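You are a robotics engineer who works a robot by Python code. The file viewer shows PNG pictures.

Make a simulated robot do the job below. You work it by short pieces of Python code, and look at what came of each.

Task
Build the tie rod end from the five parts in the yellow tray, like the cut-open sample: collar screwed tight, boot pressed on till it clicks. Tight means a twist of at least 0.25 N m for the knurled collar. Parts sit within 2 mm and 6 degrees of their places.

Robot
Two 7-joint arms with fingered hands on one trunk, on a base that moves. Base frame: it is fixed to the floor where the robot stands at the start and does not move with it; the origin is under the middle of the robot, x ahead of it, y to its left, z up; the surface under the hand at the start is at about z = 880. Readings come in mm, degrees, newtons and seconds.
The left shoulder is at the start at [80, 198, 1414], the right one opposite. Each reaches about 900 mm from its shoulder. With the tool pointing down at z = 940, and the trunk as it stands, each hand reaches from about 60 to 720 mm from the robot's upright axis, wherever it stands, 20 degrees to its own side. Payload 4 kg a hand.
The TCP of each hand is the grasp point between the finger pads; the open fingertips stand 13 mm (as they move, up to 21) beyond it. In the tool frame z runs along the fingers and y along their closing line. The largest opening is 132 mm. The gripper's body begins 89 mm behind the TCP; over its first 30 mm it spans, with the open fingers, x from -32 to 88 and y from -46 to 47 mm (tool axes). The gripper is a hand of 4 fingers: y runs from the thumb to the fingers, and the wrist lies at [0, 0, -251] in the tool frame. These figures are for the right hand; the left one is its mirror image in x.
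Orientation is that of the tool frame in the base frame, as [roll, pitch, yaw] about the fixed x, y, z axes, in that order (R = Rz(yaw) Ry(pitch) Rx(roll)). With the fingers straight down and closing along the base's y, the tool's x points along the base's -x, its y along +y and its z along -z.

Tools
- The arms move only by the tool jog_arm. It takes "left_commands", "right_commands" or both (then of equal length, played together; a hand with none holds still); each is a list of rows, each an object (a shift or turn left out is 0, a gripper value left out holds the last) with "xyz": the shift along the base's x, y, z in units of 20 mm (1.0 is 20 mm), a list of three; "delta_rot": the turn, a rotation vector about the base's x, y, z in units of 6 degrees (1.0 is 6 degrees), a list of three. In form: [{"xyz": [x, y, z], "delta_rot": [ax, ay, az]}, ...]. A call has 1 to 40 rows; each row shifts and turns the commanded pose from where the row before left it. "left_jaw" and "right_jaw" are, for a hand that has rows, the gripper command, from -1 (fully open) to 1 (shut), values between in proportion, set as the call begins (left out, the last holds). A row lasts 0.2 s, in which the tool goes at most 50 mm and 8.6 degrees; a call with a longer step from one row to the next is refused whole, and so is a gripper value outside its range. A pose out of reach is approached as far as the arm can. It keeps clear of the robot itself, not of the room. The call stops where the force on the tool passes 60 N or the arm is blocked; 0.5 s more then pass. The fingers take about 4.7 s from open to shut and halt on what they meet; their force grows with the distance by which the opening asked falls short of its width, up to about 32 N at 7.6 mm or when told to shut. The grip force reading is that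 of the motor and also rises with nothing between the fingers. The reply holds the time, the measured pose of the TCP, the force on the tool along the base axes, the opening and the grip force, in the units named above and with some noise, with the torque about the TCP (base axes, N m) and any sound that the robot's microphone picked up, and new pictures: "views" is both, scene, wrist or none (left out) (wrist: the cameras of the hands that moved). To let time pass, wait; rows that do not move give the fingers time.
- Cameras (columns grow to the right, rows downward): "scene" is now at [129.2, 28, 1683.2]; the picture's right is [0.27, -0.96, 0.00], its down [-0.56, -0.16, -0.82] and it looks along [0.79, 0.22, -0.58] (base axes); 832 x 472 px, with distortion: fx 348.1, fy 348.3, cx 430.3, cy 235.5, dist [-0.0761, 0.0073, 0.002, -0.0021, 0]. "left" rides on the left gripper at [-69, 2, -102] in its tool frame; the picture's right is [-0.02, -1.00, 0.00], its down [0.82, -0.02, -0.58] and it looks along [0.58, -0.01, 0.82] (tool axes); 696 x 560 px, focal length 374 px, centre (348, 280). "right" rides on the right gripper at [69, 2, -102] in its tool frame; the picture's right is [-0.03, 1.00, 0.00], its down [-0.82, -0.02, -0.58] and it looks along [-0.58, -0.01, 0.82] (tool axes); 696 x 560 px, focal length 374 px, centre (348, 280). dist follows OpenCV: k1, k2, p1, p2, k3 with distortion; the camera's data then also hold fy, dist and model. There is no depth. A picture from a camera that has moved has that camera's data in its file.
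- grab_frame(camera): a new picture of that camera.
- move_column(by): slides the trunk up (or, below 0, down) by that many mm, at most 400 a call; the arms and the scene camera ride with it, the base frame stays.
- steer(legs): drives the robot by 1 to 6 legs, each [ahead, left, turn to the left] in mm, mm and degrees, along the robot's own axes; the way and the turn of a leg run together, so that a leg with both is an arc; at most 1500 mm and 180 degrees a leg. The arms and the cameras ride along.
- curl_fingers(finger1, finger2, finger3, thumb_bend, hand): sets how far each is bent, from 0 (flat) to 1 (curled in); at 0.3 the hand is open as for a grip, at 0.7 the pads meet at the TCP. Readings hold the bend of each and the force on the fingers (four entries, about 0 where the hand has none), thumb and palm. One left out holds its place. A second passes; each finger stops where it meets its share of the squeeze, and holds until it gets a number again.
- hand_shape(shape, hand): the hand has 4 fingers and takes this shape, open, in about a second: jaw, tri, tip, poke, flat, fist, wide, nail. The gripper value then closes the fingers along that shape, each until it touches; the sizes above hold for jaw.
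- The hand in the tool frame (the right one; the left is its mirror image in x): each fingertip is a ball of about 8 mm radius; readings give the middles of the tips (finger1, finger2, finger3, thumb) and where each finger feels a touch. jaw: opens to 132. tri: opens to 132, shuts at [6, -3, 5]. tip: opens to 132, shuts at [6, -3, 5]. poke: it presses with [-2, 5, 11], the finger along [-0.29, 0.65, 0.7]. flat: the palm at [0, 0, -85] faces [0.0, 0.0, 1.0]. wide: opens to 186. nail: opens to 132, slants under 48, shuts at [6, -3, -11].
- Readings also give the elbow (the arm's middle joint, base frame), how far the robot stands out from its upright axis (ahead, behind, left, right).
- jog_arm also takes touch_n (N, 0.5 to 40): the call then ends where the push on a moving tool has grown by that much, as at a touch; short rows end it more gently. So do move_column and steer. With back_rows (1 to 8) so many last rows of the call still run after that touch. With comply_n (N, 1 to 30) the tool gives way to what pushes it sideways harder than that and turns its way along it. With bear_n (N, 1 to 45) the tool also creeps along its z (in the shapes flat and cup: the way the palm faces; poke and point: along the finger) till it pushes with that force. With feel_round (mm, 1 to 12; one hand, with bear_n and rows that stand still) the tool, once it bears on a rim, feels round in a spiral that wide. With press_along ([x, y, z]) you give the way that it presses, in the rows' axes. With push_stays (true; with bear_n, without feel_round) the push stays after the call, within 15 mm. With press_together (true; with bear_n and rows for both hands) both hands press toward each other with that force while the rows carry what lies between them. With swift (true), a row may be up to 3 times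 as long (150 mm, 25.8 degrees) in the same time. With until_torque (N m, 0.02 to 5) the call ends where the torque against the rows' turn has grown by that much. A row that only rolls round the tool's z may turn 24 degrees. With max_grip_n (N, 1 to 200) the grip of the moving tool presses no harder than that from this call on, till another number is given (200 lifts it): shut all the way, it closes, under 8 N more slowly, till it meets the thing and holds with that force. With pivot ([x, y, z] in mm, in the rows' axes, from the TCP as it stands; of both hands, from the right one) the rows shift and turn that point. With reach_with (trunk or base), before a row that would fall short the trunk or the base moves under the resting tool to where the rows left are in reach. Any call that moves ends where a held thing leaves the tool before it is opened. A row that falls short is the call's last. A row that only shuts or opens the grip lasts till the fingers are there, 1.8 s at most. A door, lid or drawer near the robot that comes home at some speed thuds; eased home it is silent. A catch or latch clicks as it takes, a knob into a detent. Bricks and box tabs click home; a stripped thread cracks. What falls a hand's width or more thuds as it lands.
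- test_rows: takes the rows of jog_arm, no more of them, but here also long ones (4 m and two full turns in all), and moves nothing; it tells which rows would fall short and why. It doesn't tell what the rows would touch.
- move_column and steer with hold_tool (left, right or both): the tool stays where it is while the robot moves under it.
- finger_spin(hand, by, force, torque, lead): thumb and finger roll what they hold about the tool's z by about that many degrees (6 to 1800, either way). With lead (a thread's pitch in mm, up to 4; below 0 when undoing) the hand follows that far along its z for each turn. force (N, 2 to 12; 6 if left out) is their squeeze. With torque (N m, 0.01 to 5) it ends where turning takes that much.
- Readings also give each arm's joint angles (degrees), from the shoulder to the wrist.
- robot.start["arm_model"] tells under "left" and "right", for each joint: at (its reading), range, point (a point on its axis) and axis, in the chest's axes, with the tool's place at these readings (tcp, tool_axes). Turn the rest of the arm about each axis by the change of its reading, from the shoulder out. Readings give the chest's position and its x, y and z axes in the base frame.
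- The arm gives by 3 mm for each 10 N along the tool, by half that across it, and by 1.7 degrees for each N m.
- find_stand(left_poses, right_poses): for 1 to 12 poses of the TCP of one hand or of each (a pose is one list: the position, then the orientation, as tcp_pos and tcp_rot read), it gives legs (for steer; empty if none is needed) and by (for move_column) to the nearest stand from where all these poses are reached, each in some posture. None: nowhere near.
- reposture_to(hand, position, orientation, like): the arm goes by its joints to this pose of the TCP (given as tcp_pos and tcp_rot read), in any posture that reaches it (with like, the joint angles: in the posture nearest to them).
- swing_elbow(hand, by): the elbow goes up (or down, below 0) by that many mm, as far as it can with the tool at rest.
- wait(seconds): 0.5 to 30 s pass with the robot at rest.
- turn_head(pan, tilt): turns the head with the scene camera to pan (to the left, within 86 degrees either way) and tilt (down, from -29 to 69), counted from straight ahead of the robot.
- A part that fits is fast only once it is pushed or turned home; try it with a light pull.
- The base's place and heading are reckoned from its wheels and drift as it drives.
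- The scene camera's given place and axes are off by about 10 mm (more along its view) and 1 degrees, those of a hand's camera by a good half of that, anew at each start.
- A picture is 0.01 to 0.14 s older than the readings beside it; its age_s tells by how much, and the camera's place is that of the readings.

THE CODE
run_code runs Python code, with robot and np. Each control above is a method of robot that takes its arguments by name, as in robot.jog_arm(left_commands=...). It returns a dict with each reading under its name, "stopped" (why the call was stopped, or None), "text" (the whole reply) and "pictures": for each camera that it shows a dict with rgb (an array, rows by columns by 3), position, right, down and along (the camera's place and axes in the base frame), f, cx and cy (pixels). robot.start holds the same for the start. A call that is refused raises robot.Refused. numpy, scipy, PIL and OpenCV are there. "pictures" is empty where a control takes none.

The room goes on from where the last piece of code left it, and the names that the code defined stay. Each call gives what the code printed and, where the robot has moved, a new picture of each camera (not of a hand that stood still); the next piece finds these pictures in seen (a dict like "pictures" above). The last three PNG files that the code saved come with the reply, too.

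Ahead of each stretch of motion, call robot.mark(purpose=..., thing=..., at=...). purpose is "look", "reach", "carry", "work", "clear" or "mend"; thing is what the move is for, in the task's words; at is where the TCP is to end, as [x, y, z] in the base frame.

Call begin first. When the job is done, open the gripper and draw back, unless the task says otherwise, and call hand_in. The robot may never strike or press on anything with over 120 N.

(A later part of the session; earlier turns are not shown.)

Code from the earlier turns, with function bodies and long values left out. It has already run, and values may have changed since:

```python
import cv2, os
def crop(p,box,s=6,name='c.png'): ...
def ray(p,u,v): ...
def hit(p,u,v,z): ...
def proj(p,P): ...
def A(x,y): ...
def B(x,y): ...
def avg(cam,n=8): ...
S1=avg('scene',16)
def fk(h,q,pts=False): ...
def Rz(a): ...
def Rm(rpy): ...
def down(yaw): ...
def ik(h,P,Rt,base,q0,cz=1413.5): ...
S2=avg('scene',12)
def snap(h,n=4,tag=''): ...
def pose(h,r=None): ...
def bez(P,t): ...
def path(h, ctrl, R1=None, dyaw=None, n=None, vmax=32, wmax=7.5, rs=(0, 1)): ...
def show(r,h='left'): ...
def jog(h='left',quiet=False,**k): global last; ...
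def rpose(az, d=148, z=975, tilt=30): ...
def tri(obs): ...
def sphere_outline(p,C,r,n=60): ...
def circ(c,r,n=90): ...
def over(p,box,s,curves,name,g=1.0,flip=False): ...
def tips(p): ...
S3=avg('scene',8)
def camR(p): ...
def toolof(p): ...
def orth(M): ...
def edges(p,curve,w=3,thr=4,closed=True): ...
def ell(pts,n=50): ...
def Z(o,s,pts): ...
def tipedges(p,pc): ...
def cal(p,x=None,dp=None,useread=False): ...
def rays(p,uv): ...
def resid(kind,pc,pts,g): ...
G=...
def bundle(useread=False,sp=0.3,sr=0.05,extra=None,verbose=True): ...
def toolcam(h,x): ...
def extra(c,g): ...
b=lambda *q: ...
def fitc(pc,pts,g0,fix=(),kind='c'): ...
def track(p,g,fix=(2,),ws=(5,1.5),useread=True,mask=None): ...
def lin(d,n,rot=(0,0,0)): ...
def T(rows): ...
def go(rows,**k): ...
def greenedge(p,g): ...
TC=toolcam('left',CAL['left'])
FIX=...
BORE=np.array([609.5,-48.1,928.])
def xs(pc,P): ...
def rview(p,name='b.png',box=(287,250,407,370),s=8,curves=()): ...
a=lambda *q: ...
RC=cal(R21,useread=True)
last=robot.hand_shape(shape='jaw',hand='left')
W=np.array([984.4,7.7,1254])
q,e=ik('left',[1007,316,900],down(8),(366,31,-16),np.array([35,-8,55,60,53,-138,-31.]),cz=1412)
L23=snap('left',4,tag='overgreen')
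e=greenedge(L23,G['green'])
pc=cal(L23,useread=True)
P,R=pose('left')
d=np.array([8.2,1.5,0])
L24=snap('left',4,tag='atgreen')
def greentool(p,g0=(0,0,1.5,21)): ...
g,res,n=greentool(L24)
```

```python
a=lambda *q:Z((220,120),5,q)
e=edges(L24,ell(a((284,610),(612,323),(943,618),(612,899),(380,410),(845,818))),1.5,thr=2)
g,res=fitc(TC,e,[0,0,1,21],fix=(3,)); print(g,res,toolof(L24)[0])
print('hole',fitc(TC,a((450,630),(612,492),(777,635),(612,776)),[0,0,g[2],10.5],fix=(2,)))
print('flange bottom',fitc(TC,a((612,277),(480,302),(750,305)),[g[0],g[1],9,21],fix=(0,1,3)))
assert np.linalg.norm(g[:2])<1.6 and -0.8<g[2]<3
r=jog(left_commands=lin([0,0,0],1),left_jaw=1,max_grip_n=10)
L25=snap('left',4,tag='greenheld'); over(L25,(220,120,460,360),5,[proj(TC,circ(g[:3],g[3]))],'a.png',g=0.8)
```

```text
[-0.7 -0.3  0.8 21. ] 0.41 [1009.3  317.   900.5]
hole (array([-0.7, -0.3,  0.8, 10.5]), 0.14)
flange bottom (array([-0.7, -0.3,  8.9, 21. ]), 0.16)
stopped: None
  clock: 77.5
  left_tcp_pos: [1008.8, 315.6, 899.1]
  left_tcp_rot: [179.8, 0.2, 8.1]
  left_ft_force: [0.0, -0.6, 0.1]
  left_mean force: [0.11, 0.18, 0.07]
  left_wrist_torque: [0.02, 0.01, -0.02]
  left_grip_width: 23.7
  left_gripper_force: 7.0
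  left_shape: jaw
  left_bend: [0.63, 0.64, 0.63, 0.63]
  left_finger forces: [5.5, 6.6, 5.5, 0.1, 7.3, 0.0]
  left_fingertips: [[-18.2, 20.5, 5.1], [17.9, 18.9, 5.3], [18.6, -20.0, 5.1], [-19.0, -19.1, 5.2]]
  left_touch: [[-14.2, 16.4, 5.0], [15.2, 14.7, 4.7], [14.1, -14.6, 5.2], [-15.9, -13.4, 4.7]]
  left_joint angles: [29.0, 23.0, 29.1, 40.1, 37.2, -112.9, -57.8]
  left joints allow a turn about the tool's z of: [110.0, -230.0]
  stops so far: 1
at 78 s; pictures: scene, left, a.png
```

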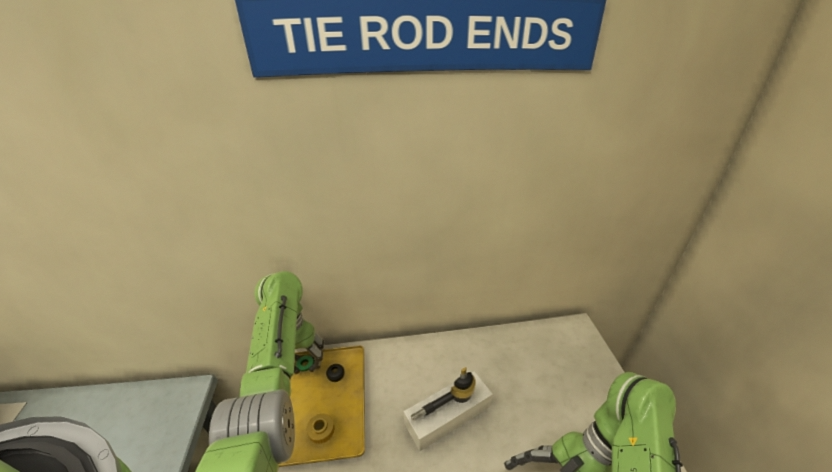

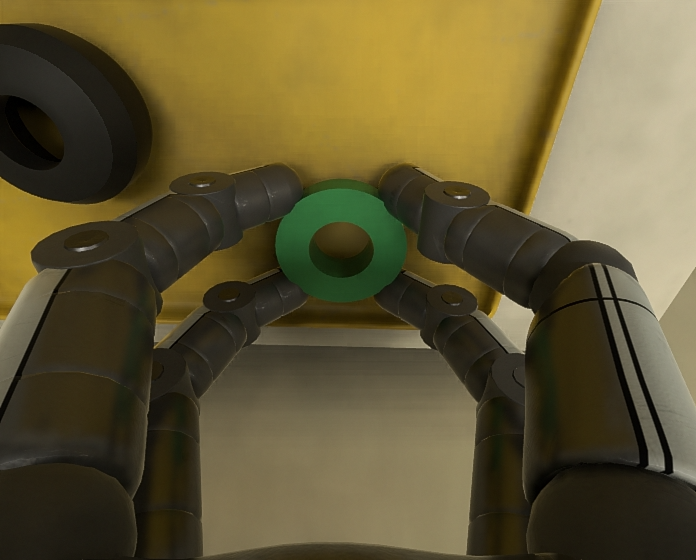

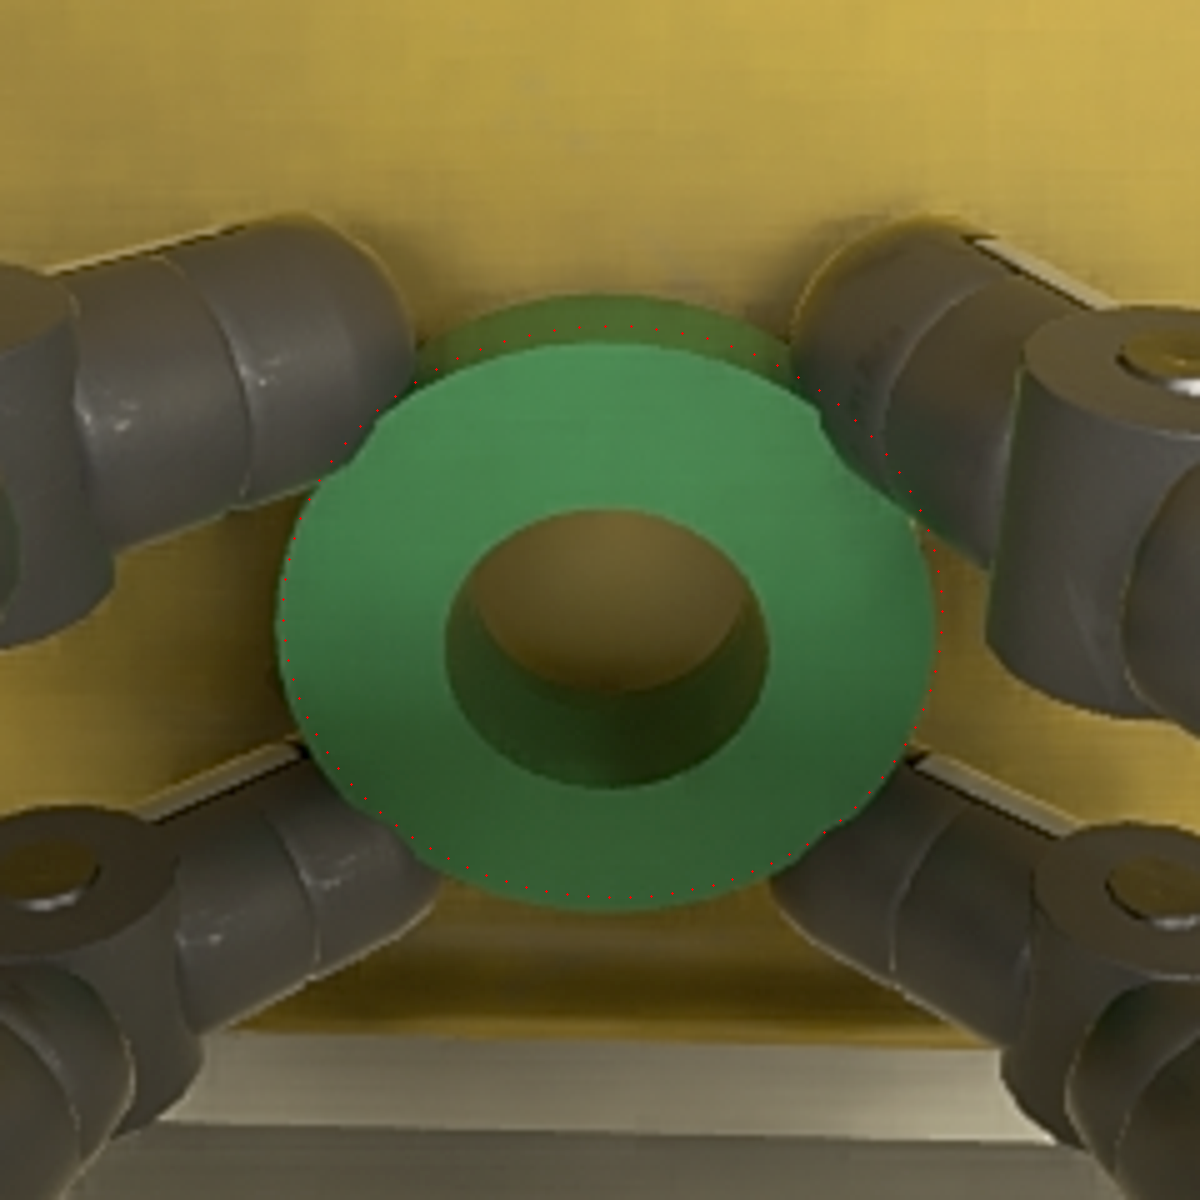

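```python
robot.mark(purpose='carry',thing='green ring (upper seat)',at=[609.3,-48.2,938])
rows=path('left',[[1004,314,1000],[860,100,1020],[740,-25,1030],[609.5,-48.2,1016]],down(25))
P=pose('left')[0]+np.cumsum([np.array(q['xyz'])*20 for q in rows],0); print(P[-7:])
r=go(rows)
L26=snap('left',4,tag='g1'); R26=snap('right',6,tag='g1'); pc=cal(L26,useread=True); print(toolof(L26)[0])
over(L26,(230,70,460,310),5,[proj(pc,circ(BORE,18.7))]+[xs(pc,v) for v in FIX.values()],'a.png',g=0.8)
rview(R26,box=(267,270,427,470),s=6,curves=[proj(RC,np.linspace(BORE,BORE+[0,0,90],30))])
```

```text
[[ 692.5  -17.7 1021.5]
 [ 674.9  -26.8 1020.9]
 [ 658.5  -34.  1020.1]
 [ 643.6  -39.5 1019.1]
 [ 630.4  -43.5 1018. ]
 [ 618.9  -46.3 1017. ]
 [ 609.5  -48.2 1016. ]]
stopped: None
  clock: 84.3
  left_tcp_pos: [611.9, -45.8, 1014.2]
  left_tcp_rot: [180.0, 0.0, 25.1]
  left_ft_force: [0.1, 0.6, -0.2]
  left_wrist_torque: [0.03, 0.04, 0.02]
  left_grip_width: 23.1
  left_gripper_force: 7.1
  left_shape: jaw
  left_bend: [0.64, 0.65, 0.65, 0.63]
  left_finger forces: [9.8, 9.7, 10.9, 0.0, 10.4, 0.0]
  left_fingertips: [[-18.3, 17.7, 3.9], [18.2, 18.2, 4.1], [18.3, -17.4, 4.2], [-18.7, -16.7, 4.0]]
  left_touch: [[-15.0, 13.5, 4.2], [15.4, 13.6, 3.8], [14.9, -14.0, 4.4], [-16.6, -12.8, 3.5]]
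  left_joint angles: [-48.5, -63.0, 94.5, 76.0, 51.8, -137.1, 51.4]
  left joints allow a turn about the tool's z of: [240.0, -120.0]
  stops so far: 1
[ 609.6  -44.9 1015.6]
at 84 s; pictures: scene, left, a.png, b.png
```

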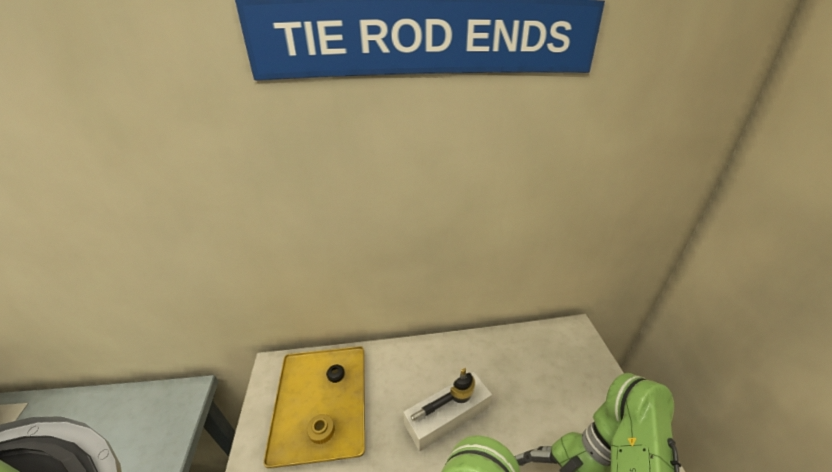

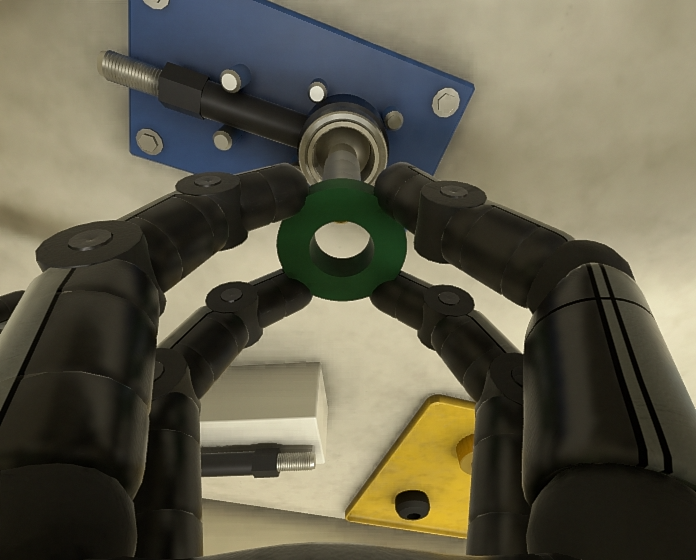

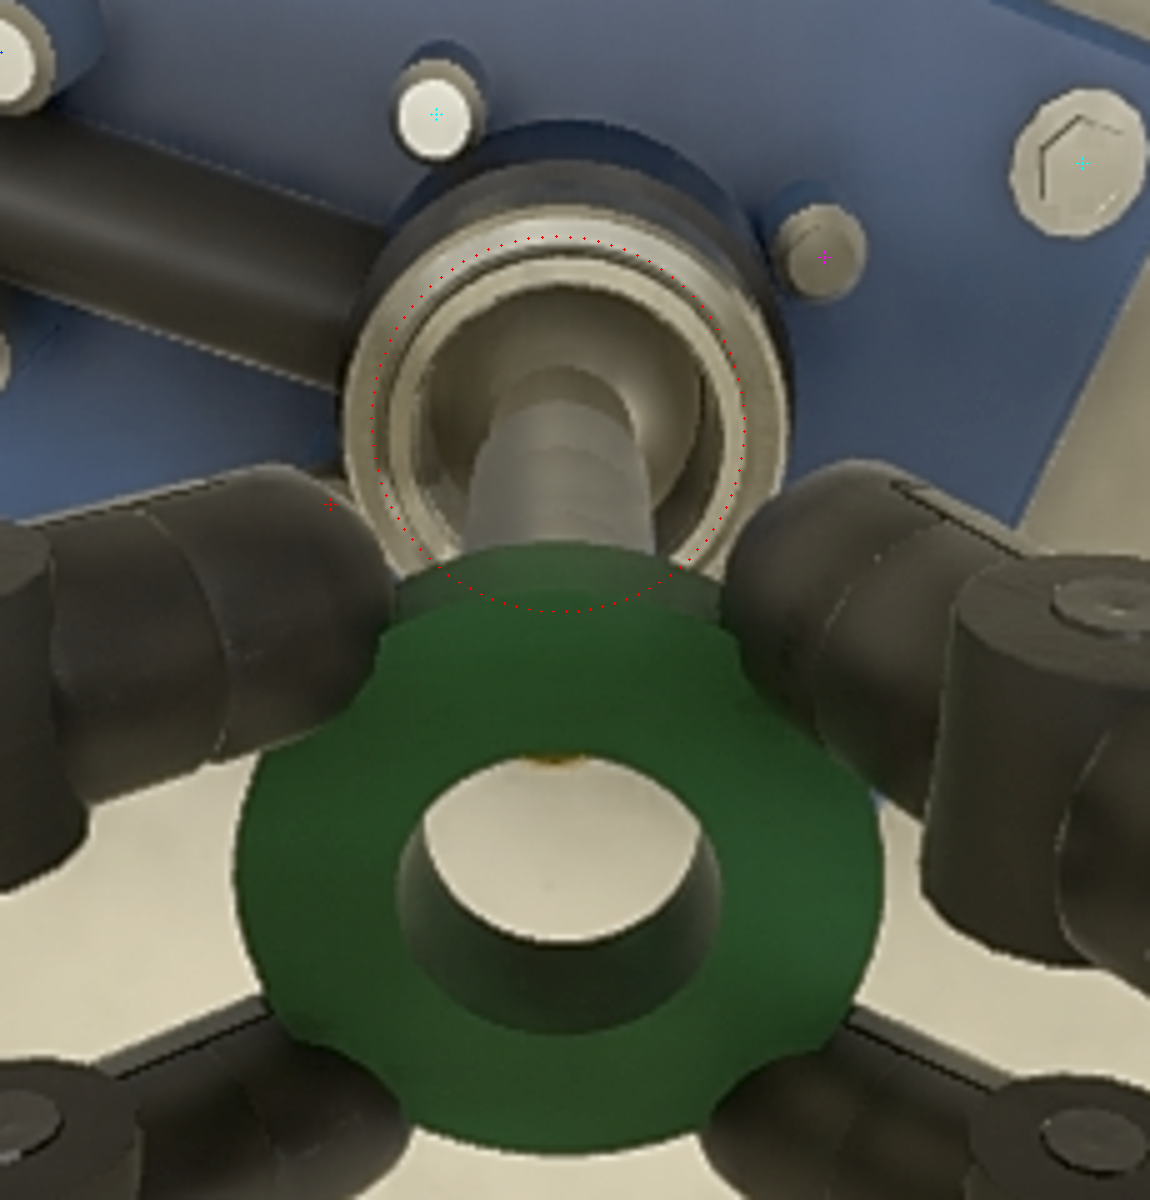

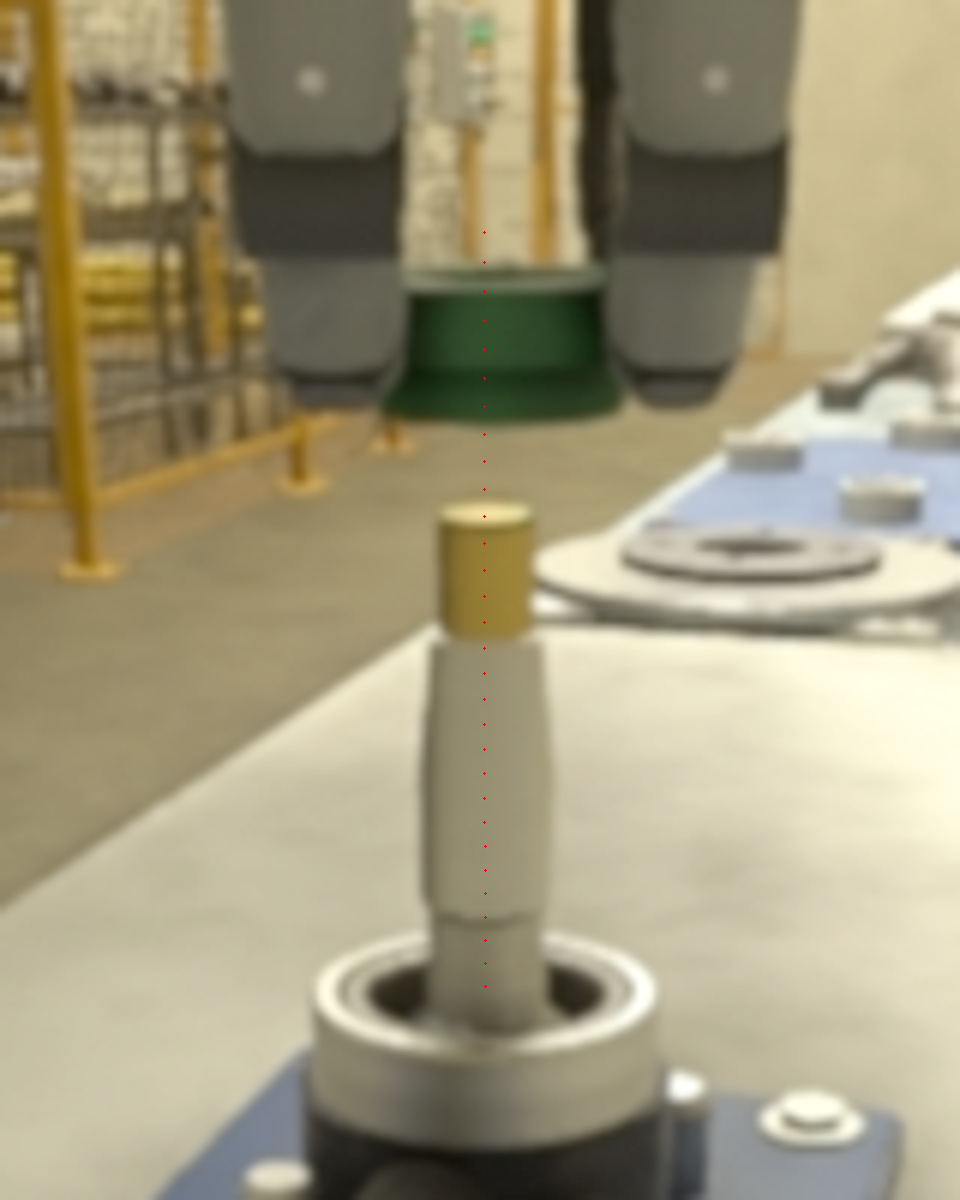

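```python
a=lambda *q:Z((230,70),5,q)
print('housing tool',fitc(TC,a((341,432),(565,205),(790,435),(405,272),(725,272),(385,560),(745,560)),[-2,0,86.5,22.5],fix=(2,)))
print('ring tool',fitc(TC,a((396,893),(560,753),(722,897),(560,1034)),[0,0,0.8,10.5],fix=(3,)))
TX=np.array([np.cos(np.radians(25)),np.sin(np.radians(25)),0]); TY=np.array([TX[1],-TX[0],0]); UP=np.array([0,0,1.])
r=jog(left_commands=lin(-2.0*TX+0.4*TY-6*UP,2)+lin(-60*UP,12),touch_n=3)
L27=snap('left',4,tag='g2'); R27=snap('right',6,tag='g2'); pc=cal(L27,useread=True); print(toolof(L27)[0])
over(L27,(230,100,460,340),5,[proj(TC,circ([0.3,0,last['left_tcp_pos'][2]-928,],22.5))]+[xs(pc,v) for v in FIX.values()],'a.png',g=0.8)
rview(R27,curves=[proj(RC,np.linspace(BORE,BORE+[0,0,90],30))])
```

```text
housing tool (array([-2.2,  0.3, 86.5, 22.5]), 0.52)
ring tool (array([ 0.2, -0. ,  1.1, 10.5]), 0.02)
stopped: None
  clock: 87.6
  left_tcp_pos: [608.9, -50.5, 951.4]
  left_tcp_rot: [180.0, 0.0, 25.0]
  left_ft_force: [0.1, 0.0, -0.5]
  left_wrist_torque: [0.02, 0.0, 0.01]
  left_grip_width: 22.9
  left_gripper_force: 7.3
  left_shape: jaw
  left_bend: [0.64, 0.64, 0.65, 0.63]
  left_finger forces: [9.4, 9.2, 10.3, 0.1, 10.0, 0.0]
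  left_fingertips: [[-18.5, 17.4, 4.6], [18.2, 18.2, 4.1], [18.3, -17.4, 4.2], [-18.7, -16.7, 4.0]]
  left_touch: [[-13.5, 14.0, 5.1], [16.1, 14.0, 3.9], [14.8, -13.9, 3.7], [-16.2, -14.0, 4.2]]
  left_joint angles: [-49.1, -55.8, 81.3, 76.3, 45.2, -127.2, 45.3]
  left joints allow a turn about the tool's z of: [240.0, -130.0]
  stops so far: 1
[608.2 -48.2 952.1]
at 88 s; pictures: scene, left, a.png, b.png
```

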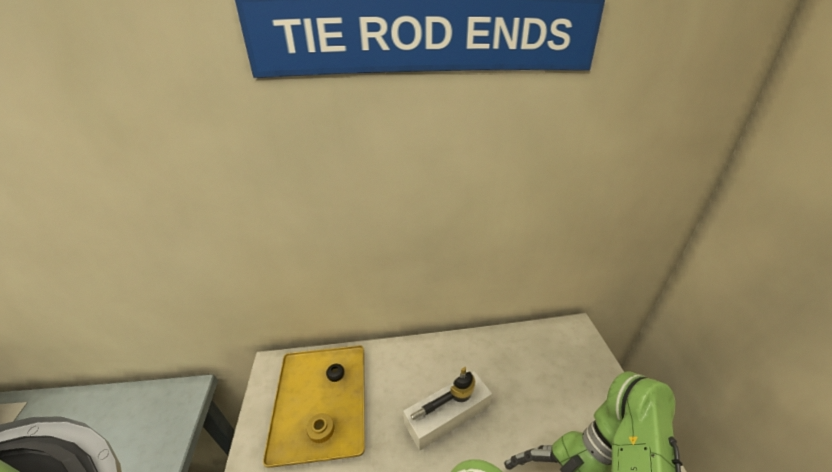

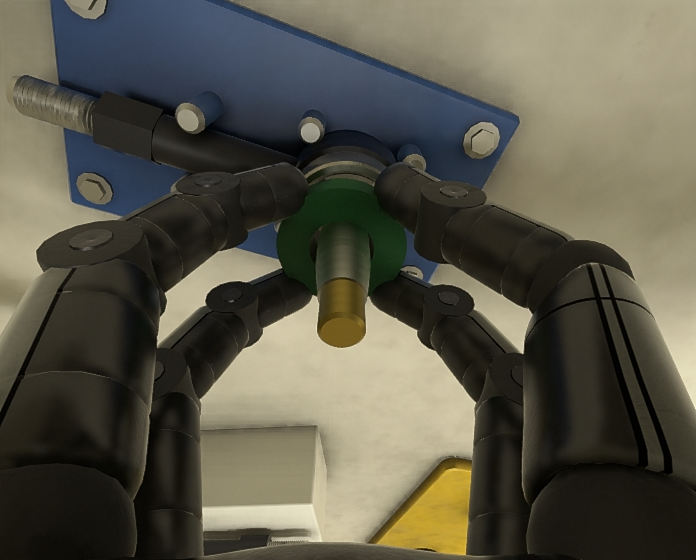

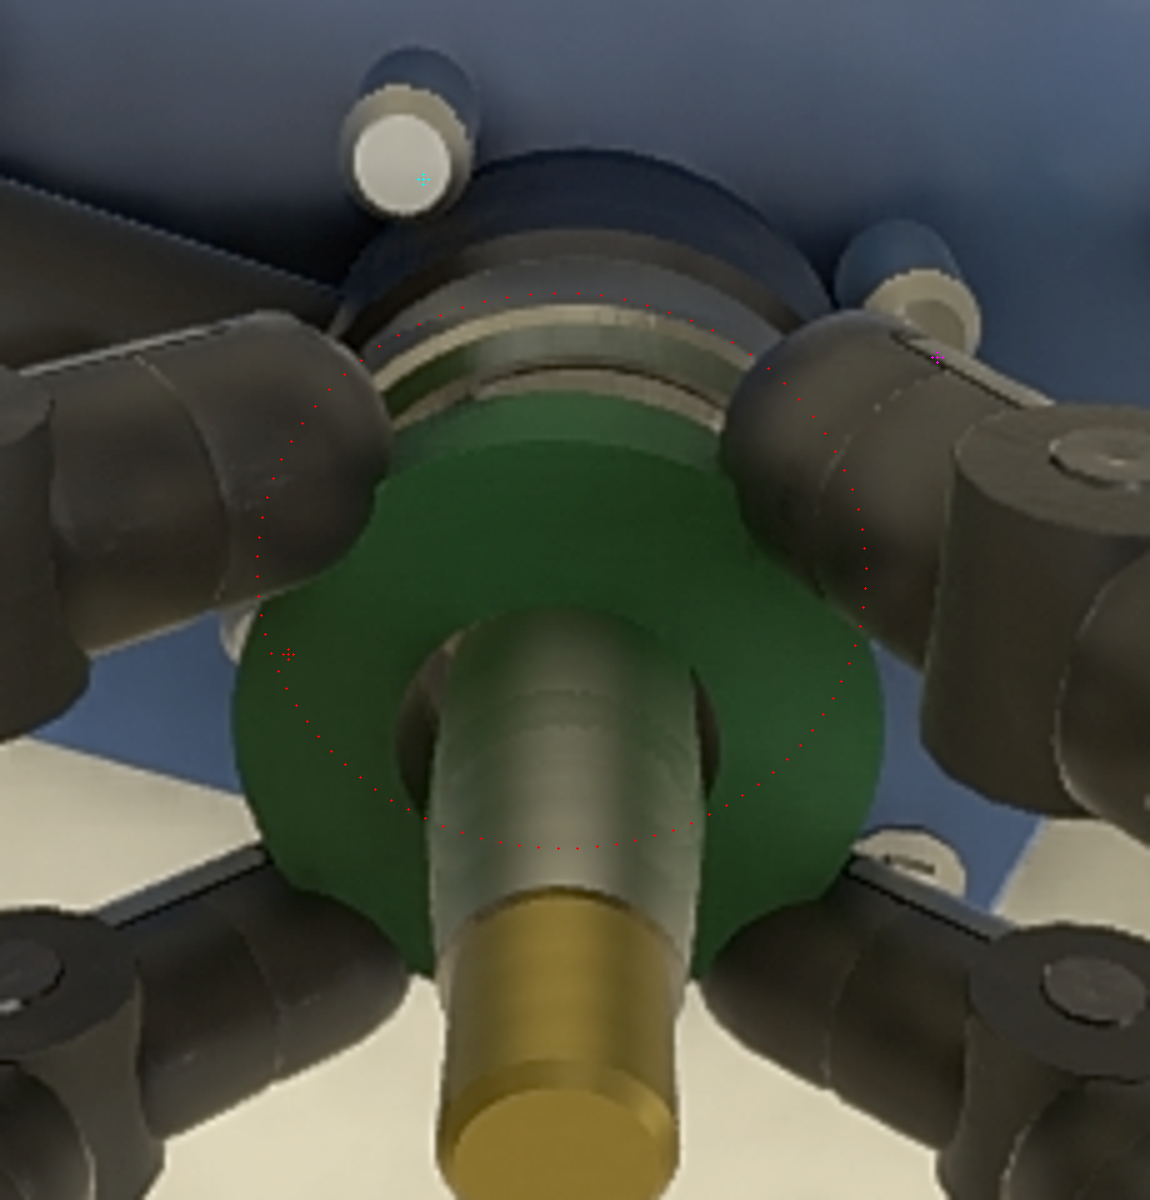

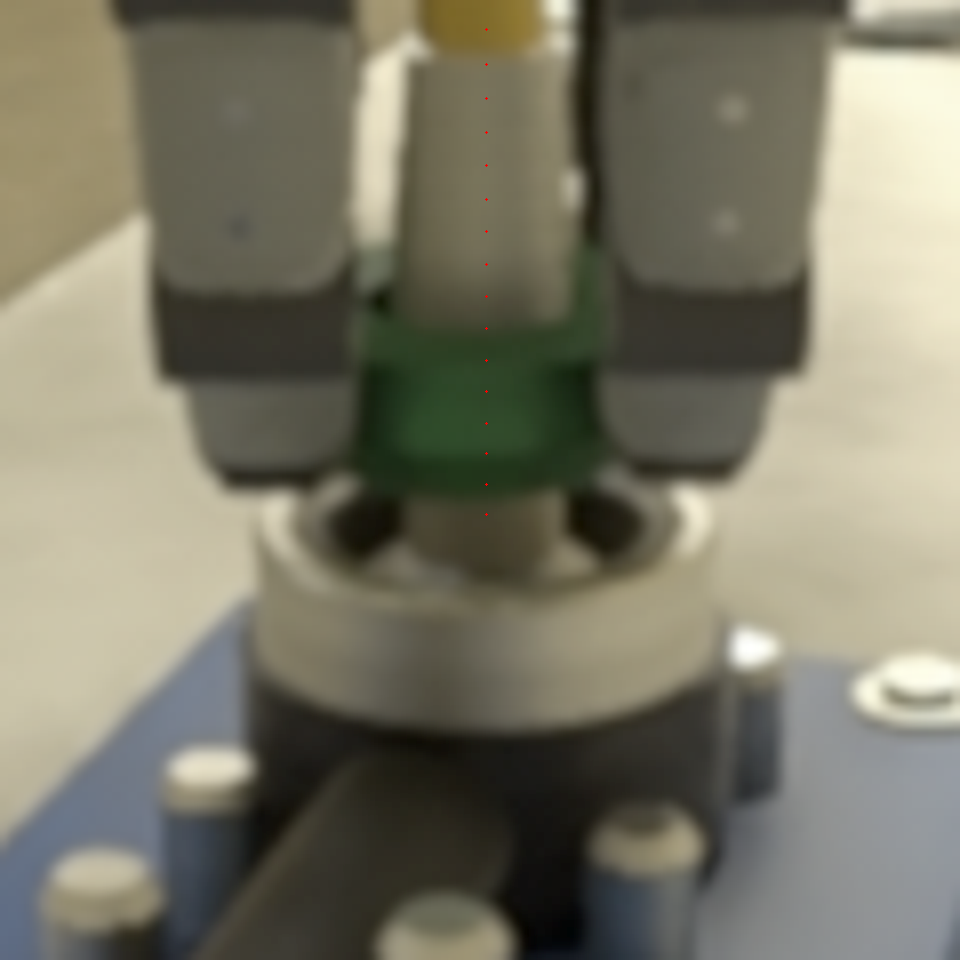

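```python
r=jog(left_commands=lin(0.6*TX-0.8*TY-4*UP,2)+lin(-12*UP,7),touch_n=4)
L28=snap('left',4,tag='g3'); R28=snap('right',6,tag='g3'); print(toolof(L28)[0])
over(L28,(230,100,460,340),5,[],'a.png',g=0.8); rview(R28)
```

```text
stopped: stopped in row 7 (left hand): the force on the tool changed by as much as was asked; the commanded pose now lies on the row's line, as far along as the tool got
  clock: 89.6
  left_tcp_pos: [608.6, -48.2, 942.4]
  left_tcp_rot: [180.0, 0.0, 25.0]
  left_ft_force: [0.0, 0.2, 1.0]
  left_wrist_torque: [0.01, 0.0, 0.01]
  left_grip_width: 23.0
  left_gripper_force: 8.4
  left_shape: jaw
  left_bend: [0.65, 0.65, 0.65, 0.63]
  left_finger forces: [11.7, 11.7, 13.5, 0.0, 12.2, 0.0]
  left_fingertips: [[-18.3, 18.4, 3.6], [18.2, 18.2, 4.1], [17.9, -18.0, 3.4], [-18.7, -16.7, 4.0]]
  left_touch: [[-14.8, 13.3, 4.1], [15.1, 14.7, 4.8], [14.4, -13.9, 4.5], [-15.8, -12.5, 4.0]]
  left_joint angles: [-49.1, -55.3, 79.7, 76.3, 43.9, -125.2, 44.1]
  left joints allow a turn about the tool's z of: [240.0, -130.0]
  stops so far: 1
  stopped in row 7 (left hand): the force on the tool changed by as much as was asked; the commanded pose now lies on the row's line, as far along as the tool got
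[608.2 -46.2 942.2]
at 90 s; pictures: scene, left, a.png, b.png
```

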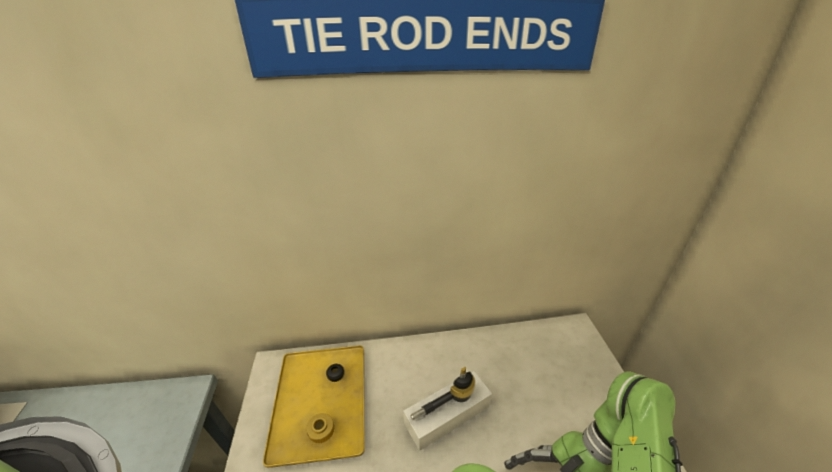

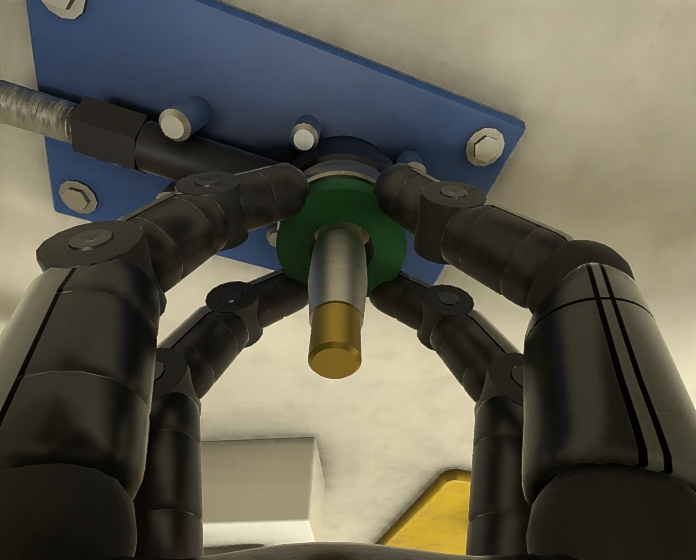

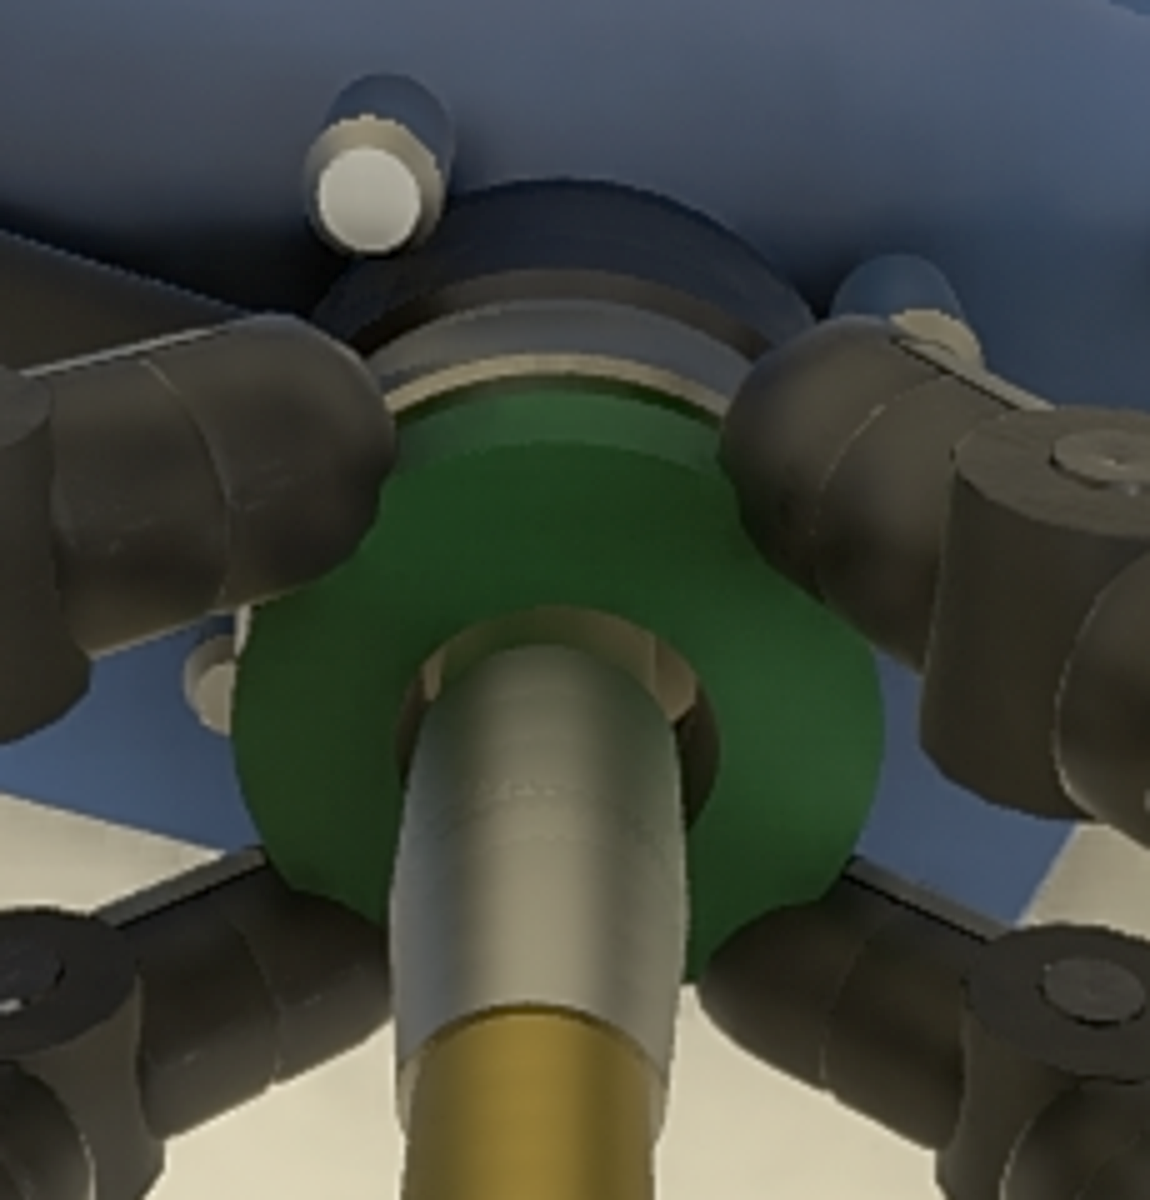

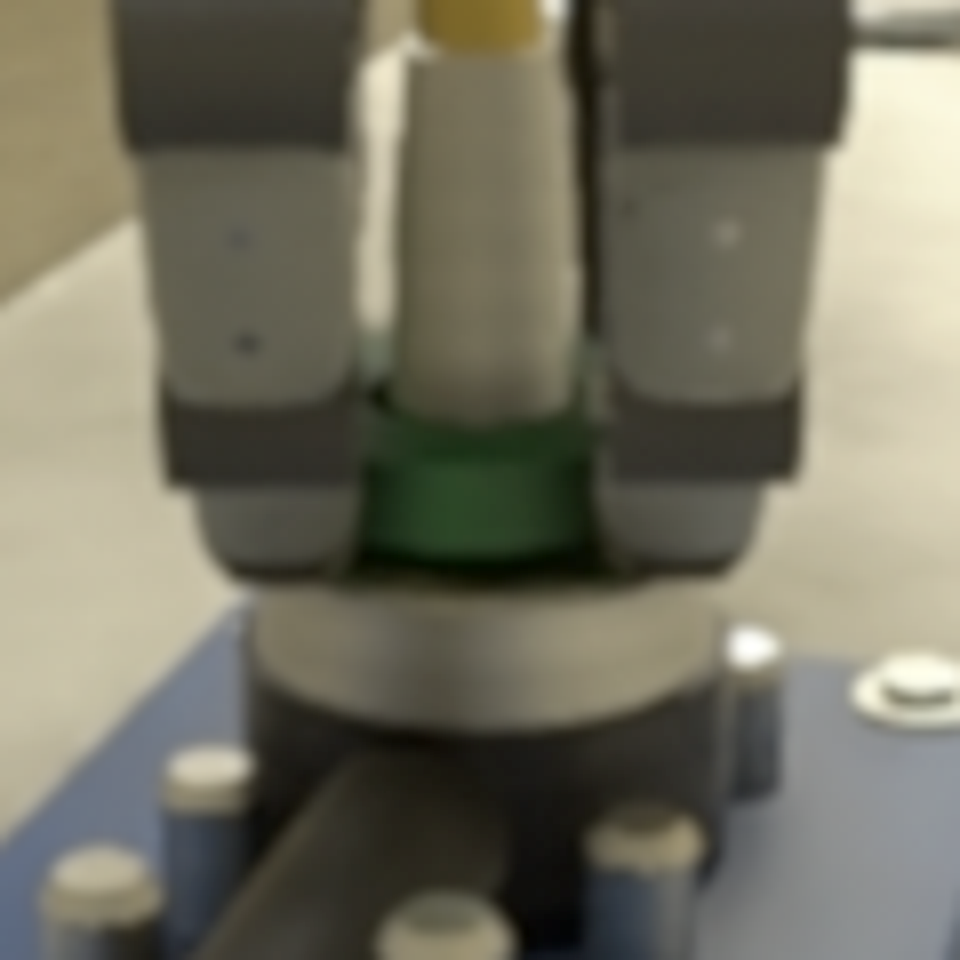

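```python
robot.mark(purpose='clear',thing='green ring (upper seat)',at=last['left_tcp_pos'])
r=jog(left_commands=lin([0,0,0],1),left_jaw=0.2)
L29=snap('left',4,tag='g4'); R29=snap('right',6,tag='g4'); print(toolof(L29)[0])
over(L29,(230,100,460,340),5,[],'a.png',g=0.8); rview(R29)
```

```text
stopped: None
  clock: 91.1
  left_tcp_pos: [608.4, -48.3, 942.2]
  left_tcp_rot: [180.0, 0.0, 25.0]
  left_ft_force: [-0.7, 0.6, -0.3]
  left_mean force: [0.15, 0.1, 0.36]
  left_wrist_torque: [-0.02, 0.0, 0.03]
  left_grip_width: 53.8
  left_gripper_force: 0.0
  left_shape: jaw
  left_bend: [0.54, 0.54, 0.54, 0.54]
  left_finger forces: [0.0, 0.1, 0.1, 0.0, 0.1, 0.0]
  left_fingertips: [[-17.9, 35.8, 5.5], [18.3, 34.6, 5.2], [18.3, -34.1, 4.5], [-18.6, -34.7, 5.2]]
  left_joint angles: [-49.1, -55.3, 79.6, 76.2, 43.9, -125.2, 44.1]
  left joints allow a turn about the tool's z of: [240.0, -130.0]
  stops so far: 1
[607.9 -46.4 941.9]
at 91 s; pictures: scene, left, a.png, b.png
```

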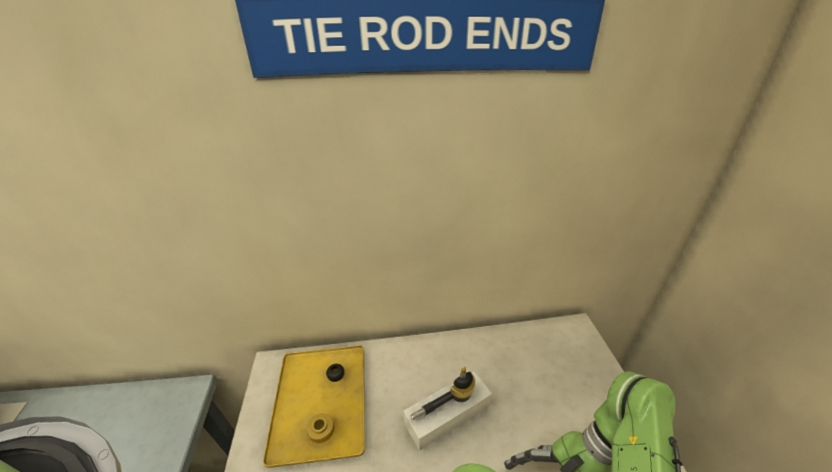

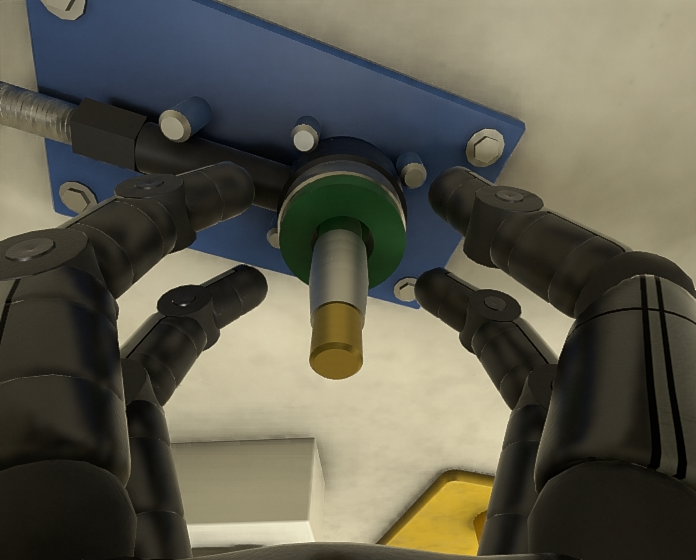

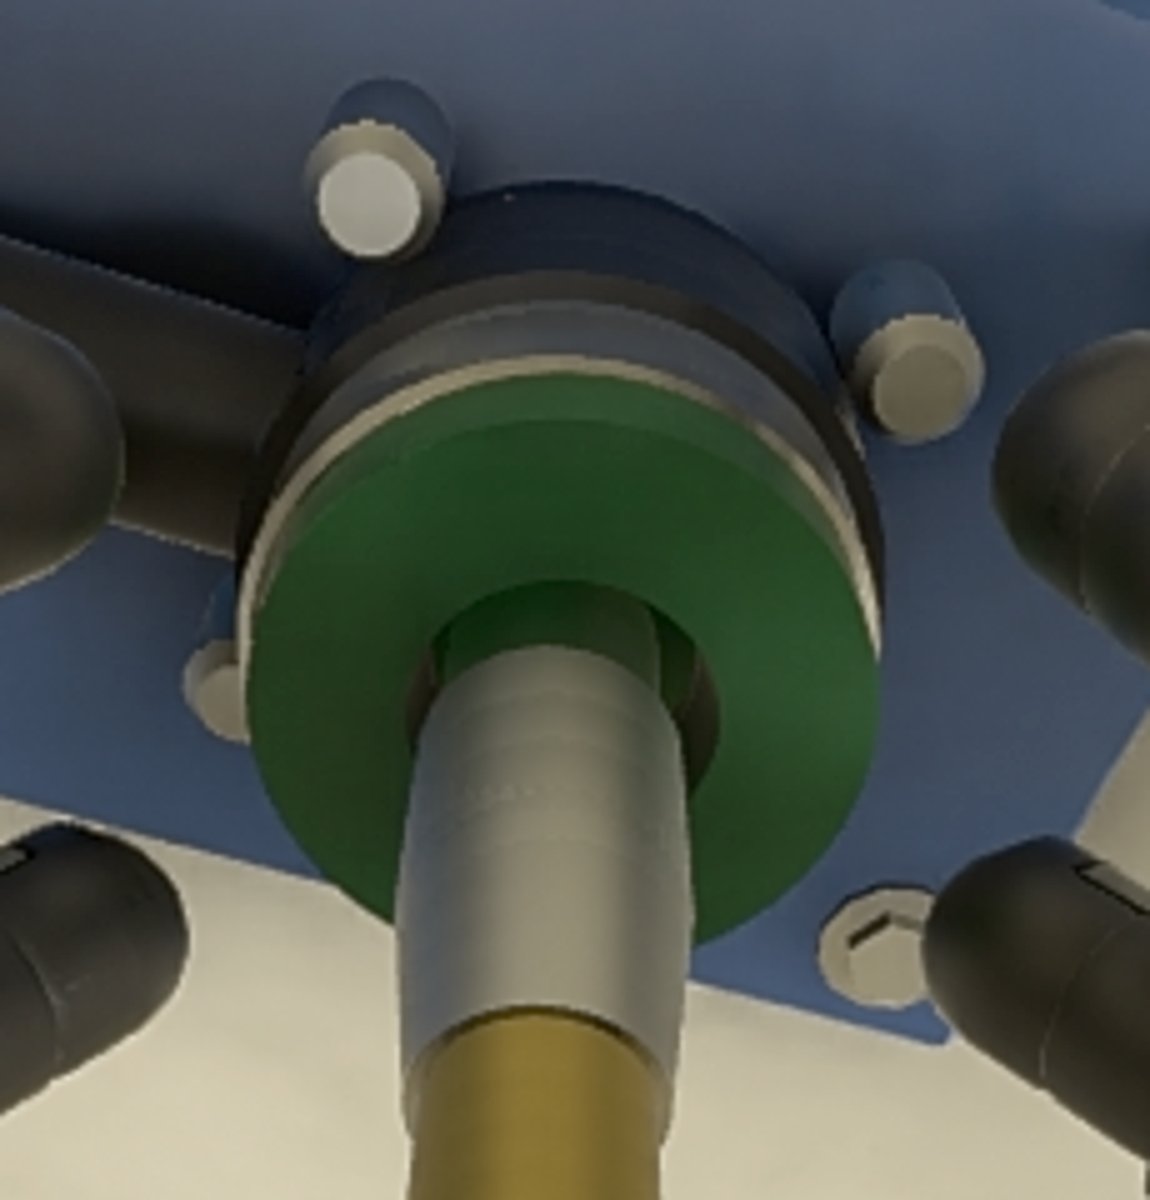

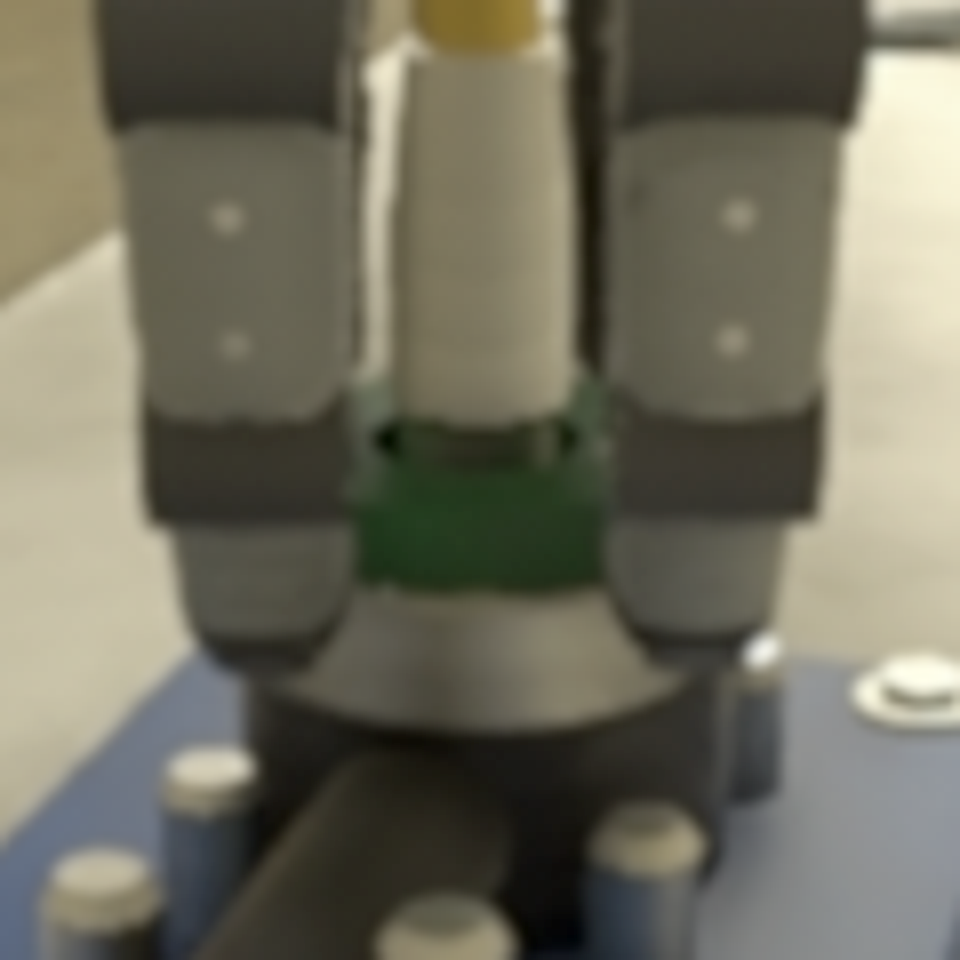

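```python
a=lambda *q:Z((230,100),5,q)
g=fitc(TC,a((248,690),(562,419),(879,700),(335,497),(790,500),(330,880),(790,888),(392,925),(700,945)),[0,0,5,21],fix=(3,))
h=fitc(TC,a((236,635),(560,354),(882,640),(330,437),(790,440),(265,525),(853,528)),[0,0,14,22.5],fix=(3,)); print(g,h)
assert 7<h[0][2]-g[0][2]<10.5
robot.mark(purpose='reach',thing='knurled collar',at=[845,239,900])
rows=path('left',[[612,-46.5,1025],[760,-20,1030],[840,150,1010],[843,236,950]],down(25))
print((pose('left')[0]+np.cumsum([np.array(q['xyz'])*20 for q in rows],0))[:9])
r=go(rows,left_jaw=-0.05)
L30=snap('left',4,tag='overcollar'); pc=cal(L30,useread=True); print(toolof(L30)[0])
over(L30,(230,70,460,310),5,[proj(pc,circ(G['colhole'][:3],G['colhole'][3])),proj(pc,circ(G['coltop'][:3],G['coltop'][3]))],'a.png')
```

```text
(array([ 0.6, -0.3,  5.7, 21. ]), 0.66) (array([ 1. ,  0. , 13.5, 22.5]), 0.53)
[[ 609.4  -48.   950.6]
 [ 612.2  -47.2  960.5]
 [ 617.8  -45.6  971.1]
 [ 626.7  -42.7  981.5]
 [ 639.1  -37.9  991.1]
 [ 654.8  -30.6  999.4]
 [ 673.5  -20.4 1005.9]
 [ 694.4   -6.9 1010.5]
 [ 716.4   10.  1012.9]]
stopped: None
  clock: 95.6
  left_tcp_pos: [844.0, 236.1, 948.6]
  left_tcp_rot: [-180.0, -0.2, 24.9]
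  left_ft_force: [-0.1, 1.3, 0.4]
  left_wrist_torque: [-0.02, -0.01, 0.0]
  left_grip_width: 69.1
  left_gripper_force: 0.1
  left_shape: jaw
  left_bend: [0.49, 0.49, 0.49, 0.49]
  left_finger forces: [0.0, 0.0, 0.0, 0.0, 0.1, 0.0]
  left_fingertips: [[-17.8, 41.4, 6.2], [18.7, 42.2, 5.0], [17.8, -43.1, 5.7], [-17.7, -42.9, 4.9]]
  left_joint angles: [22.2, -28.5, 64.0, 71.5, 50.9, -135.9, -20.2]
  left joints allow a turn about the tool's z of: [170.0, -200.0]
  stops so far: 1
[843.7 235.3 950.9]
at 96 s; pictures: scene, left, a.png
```

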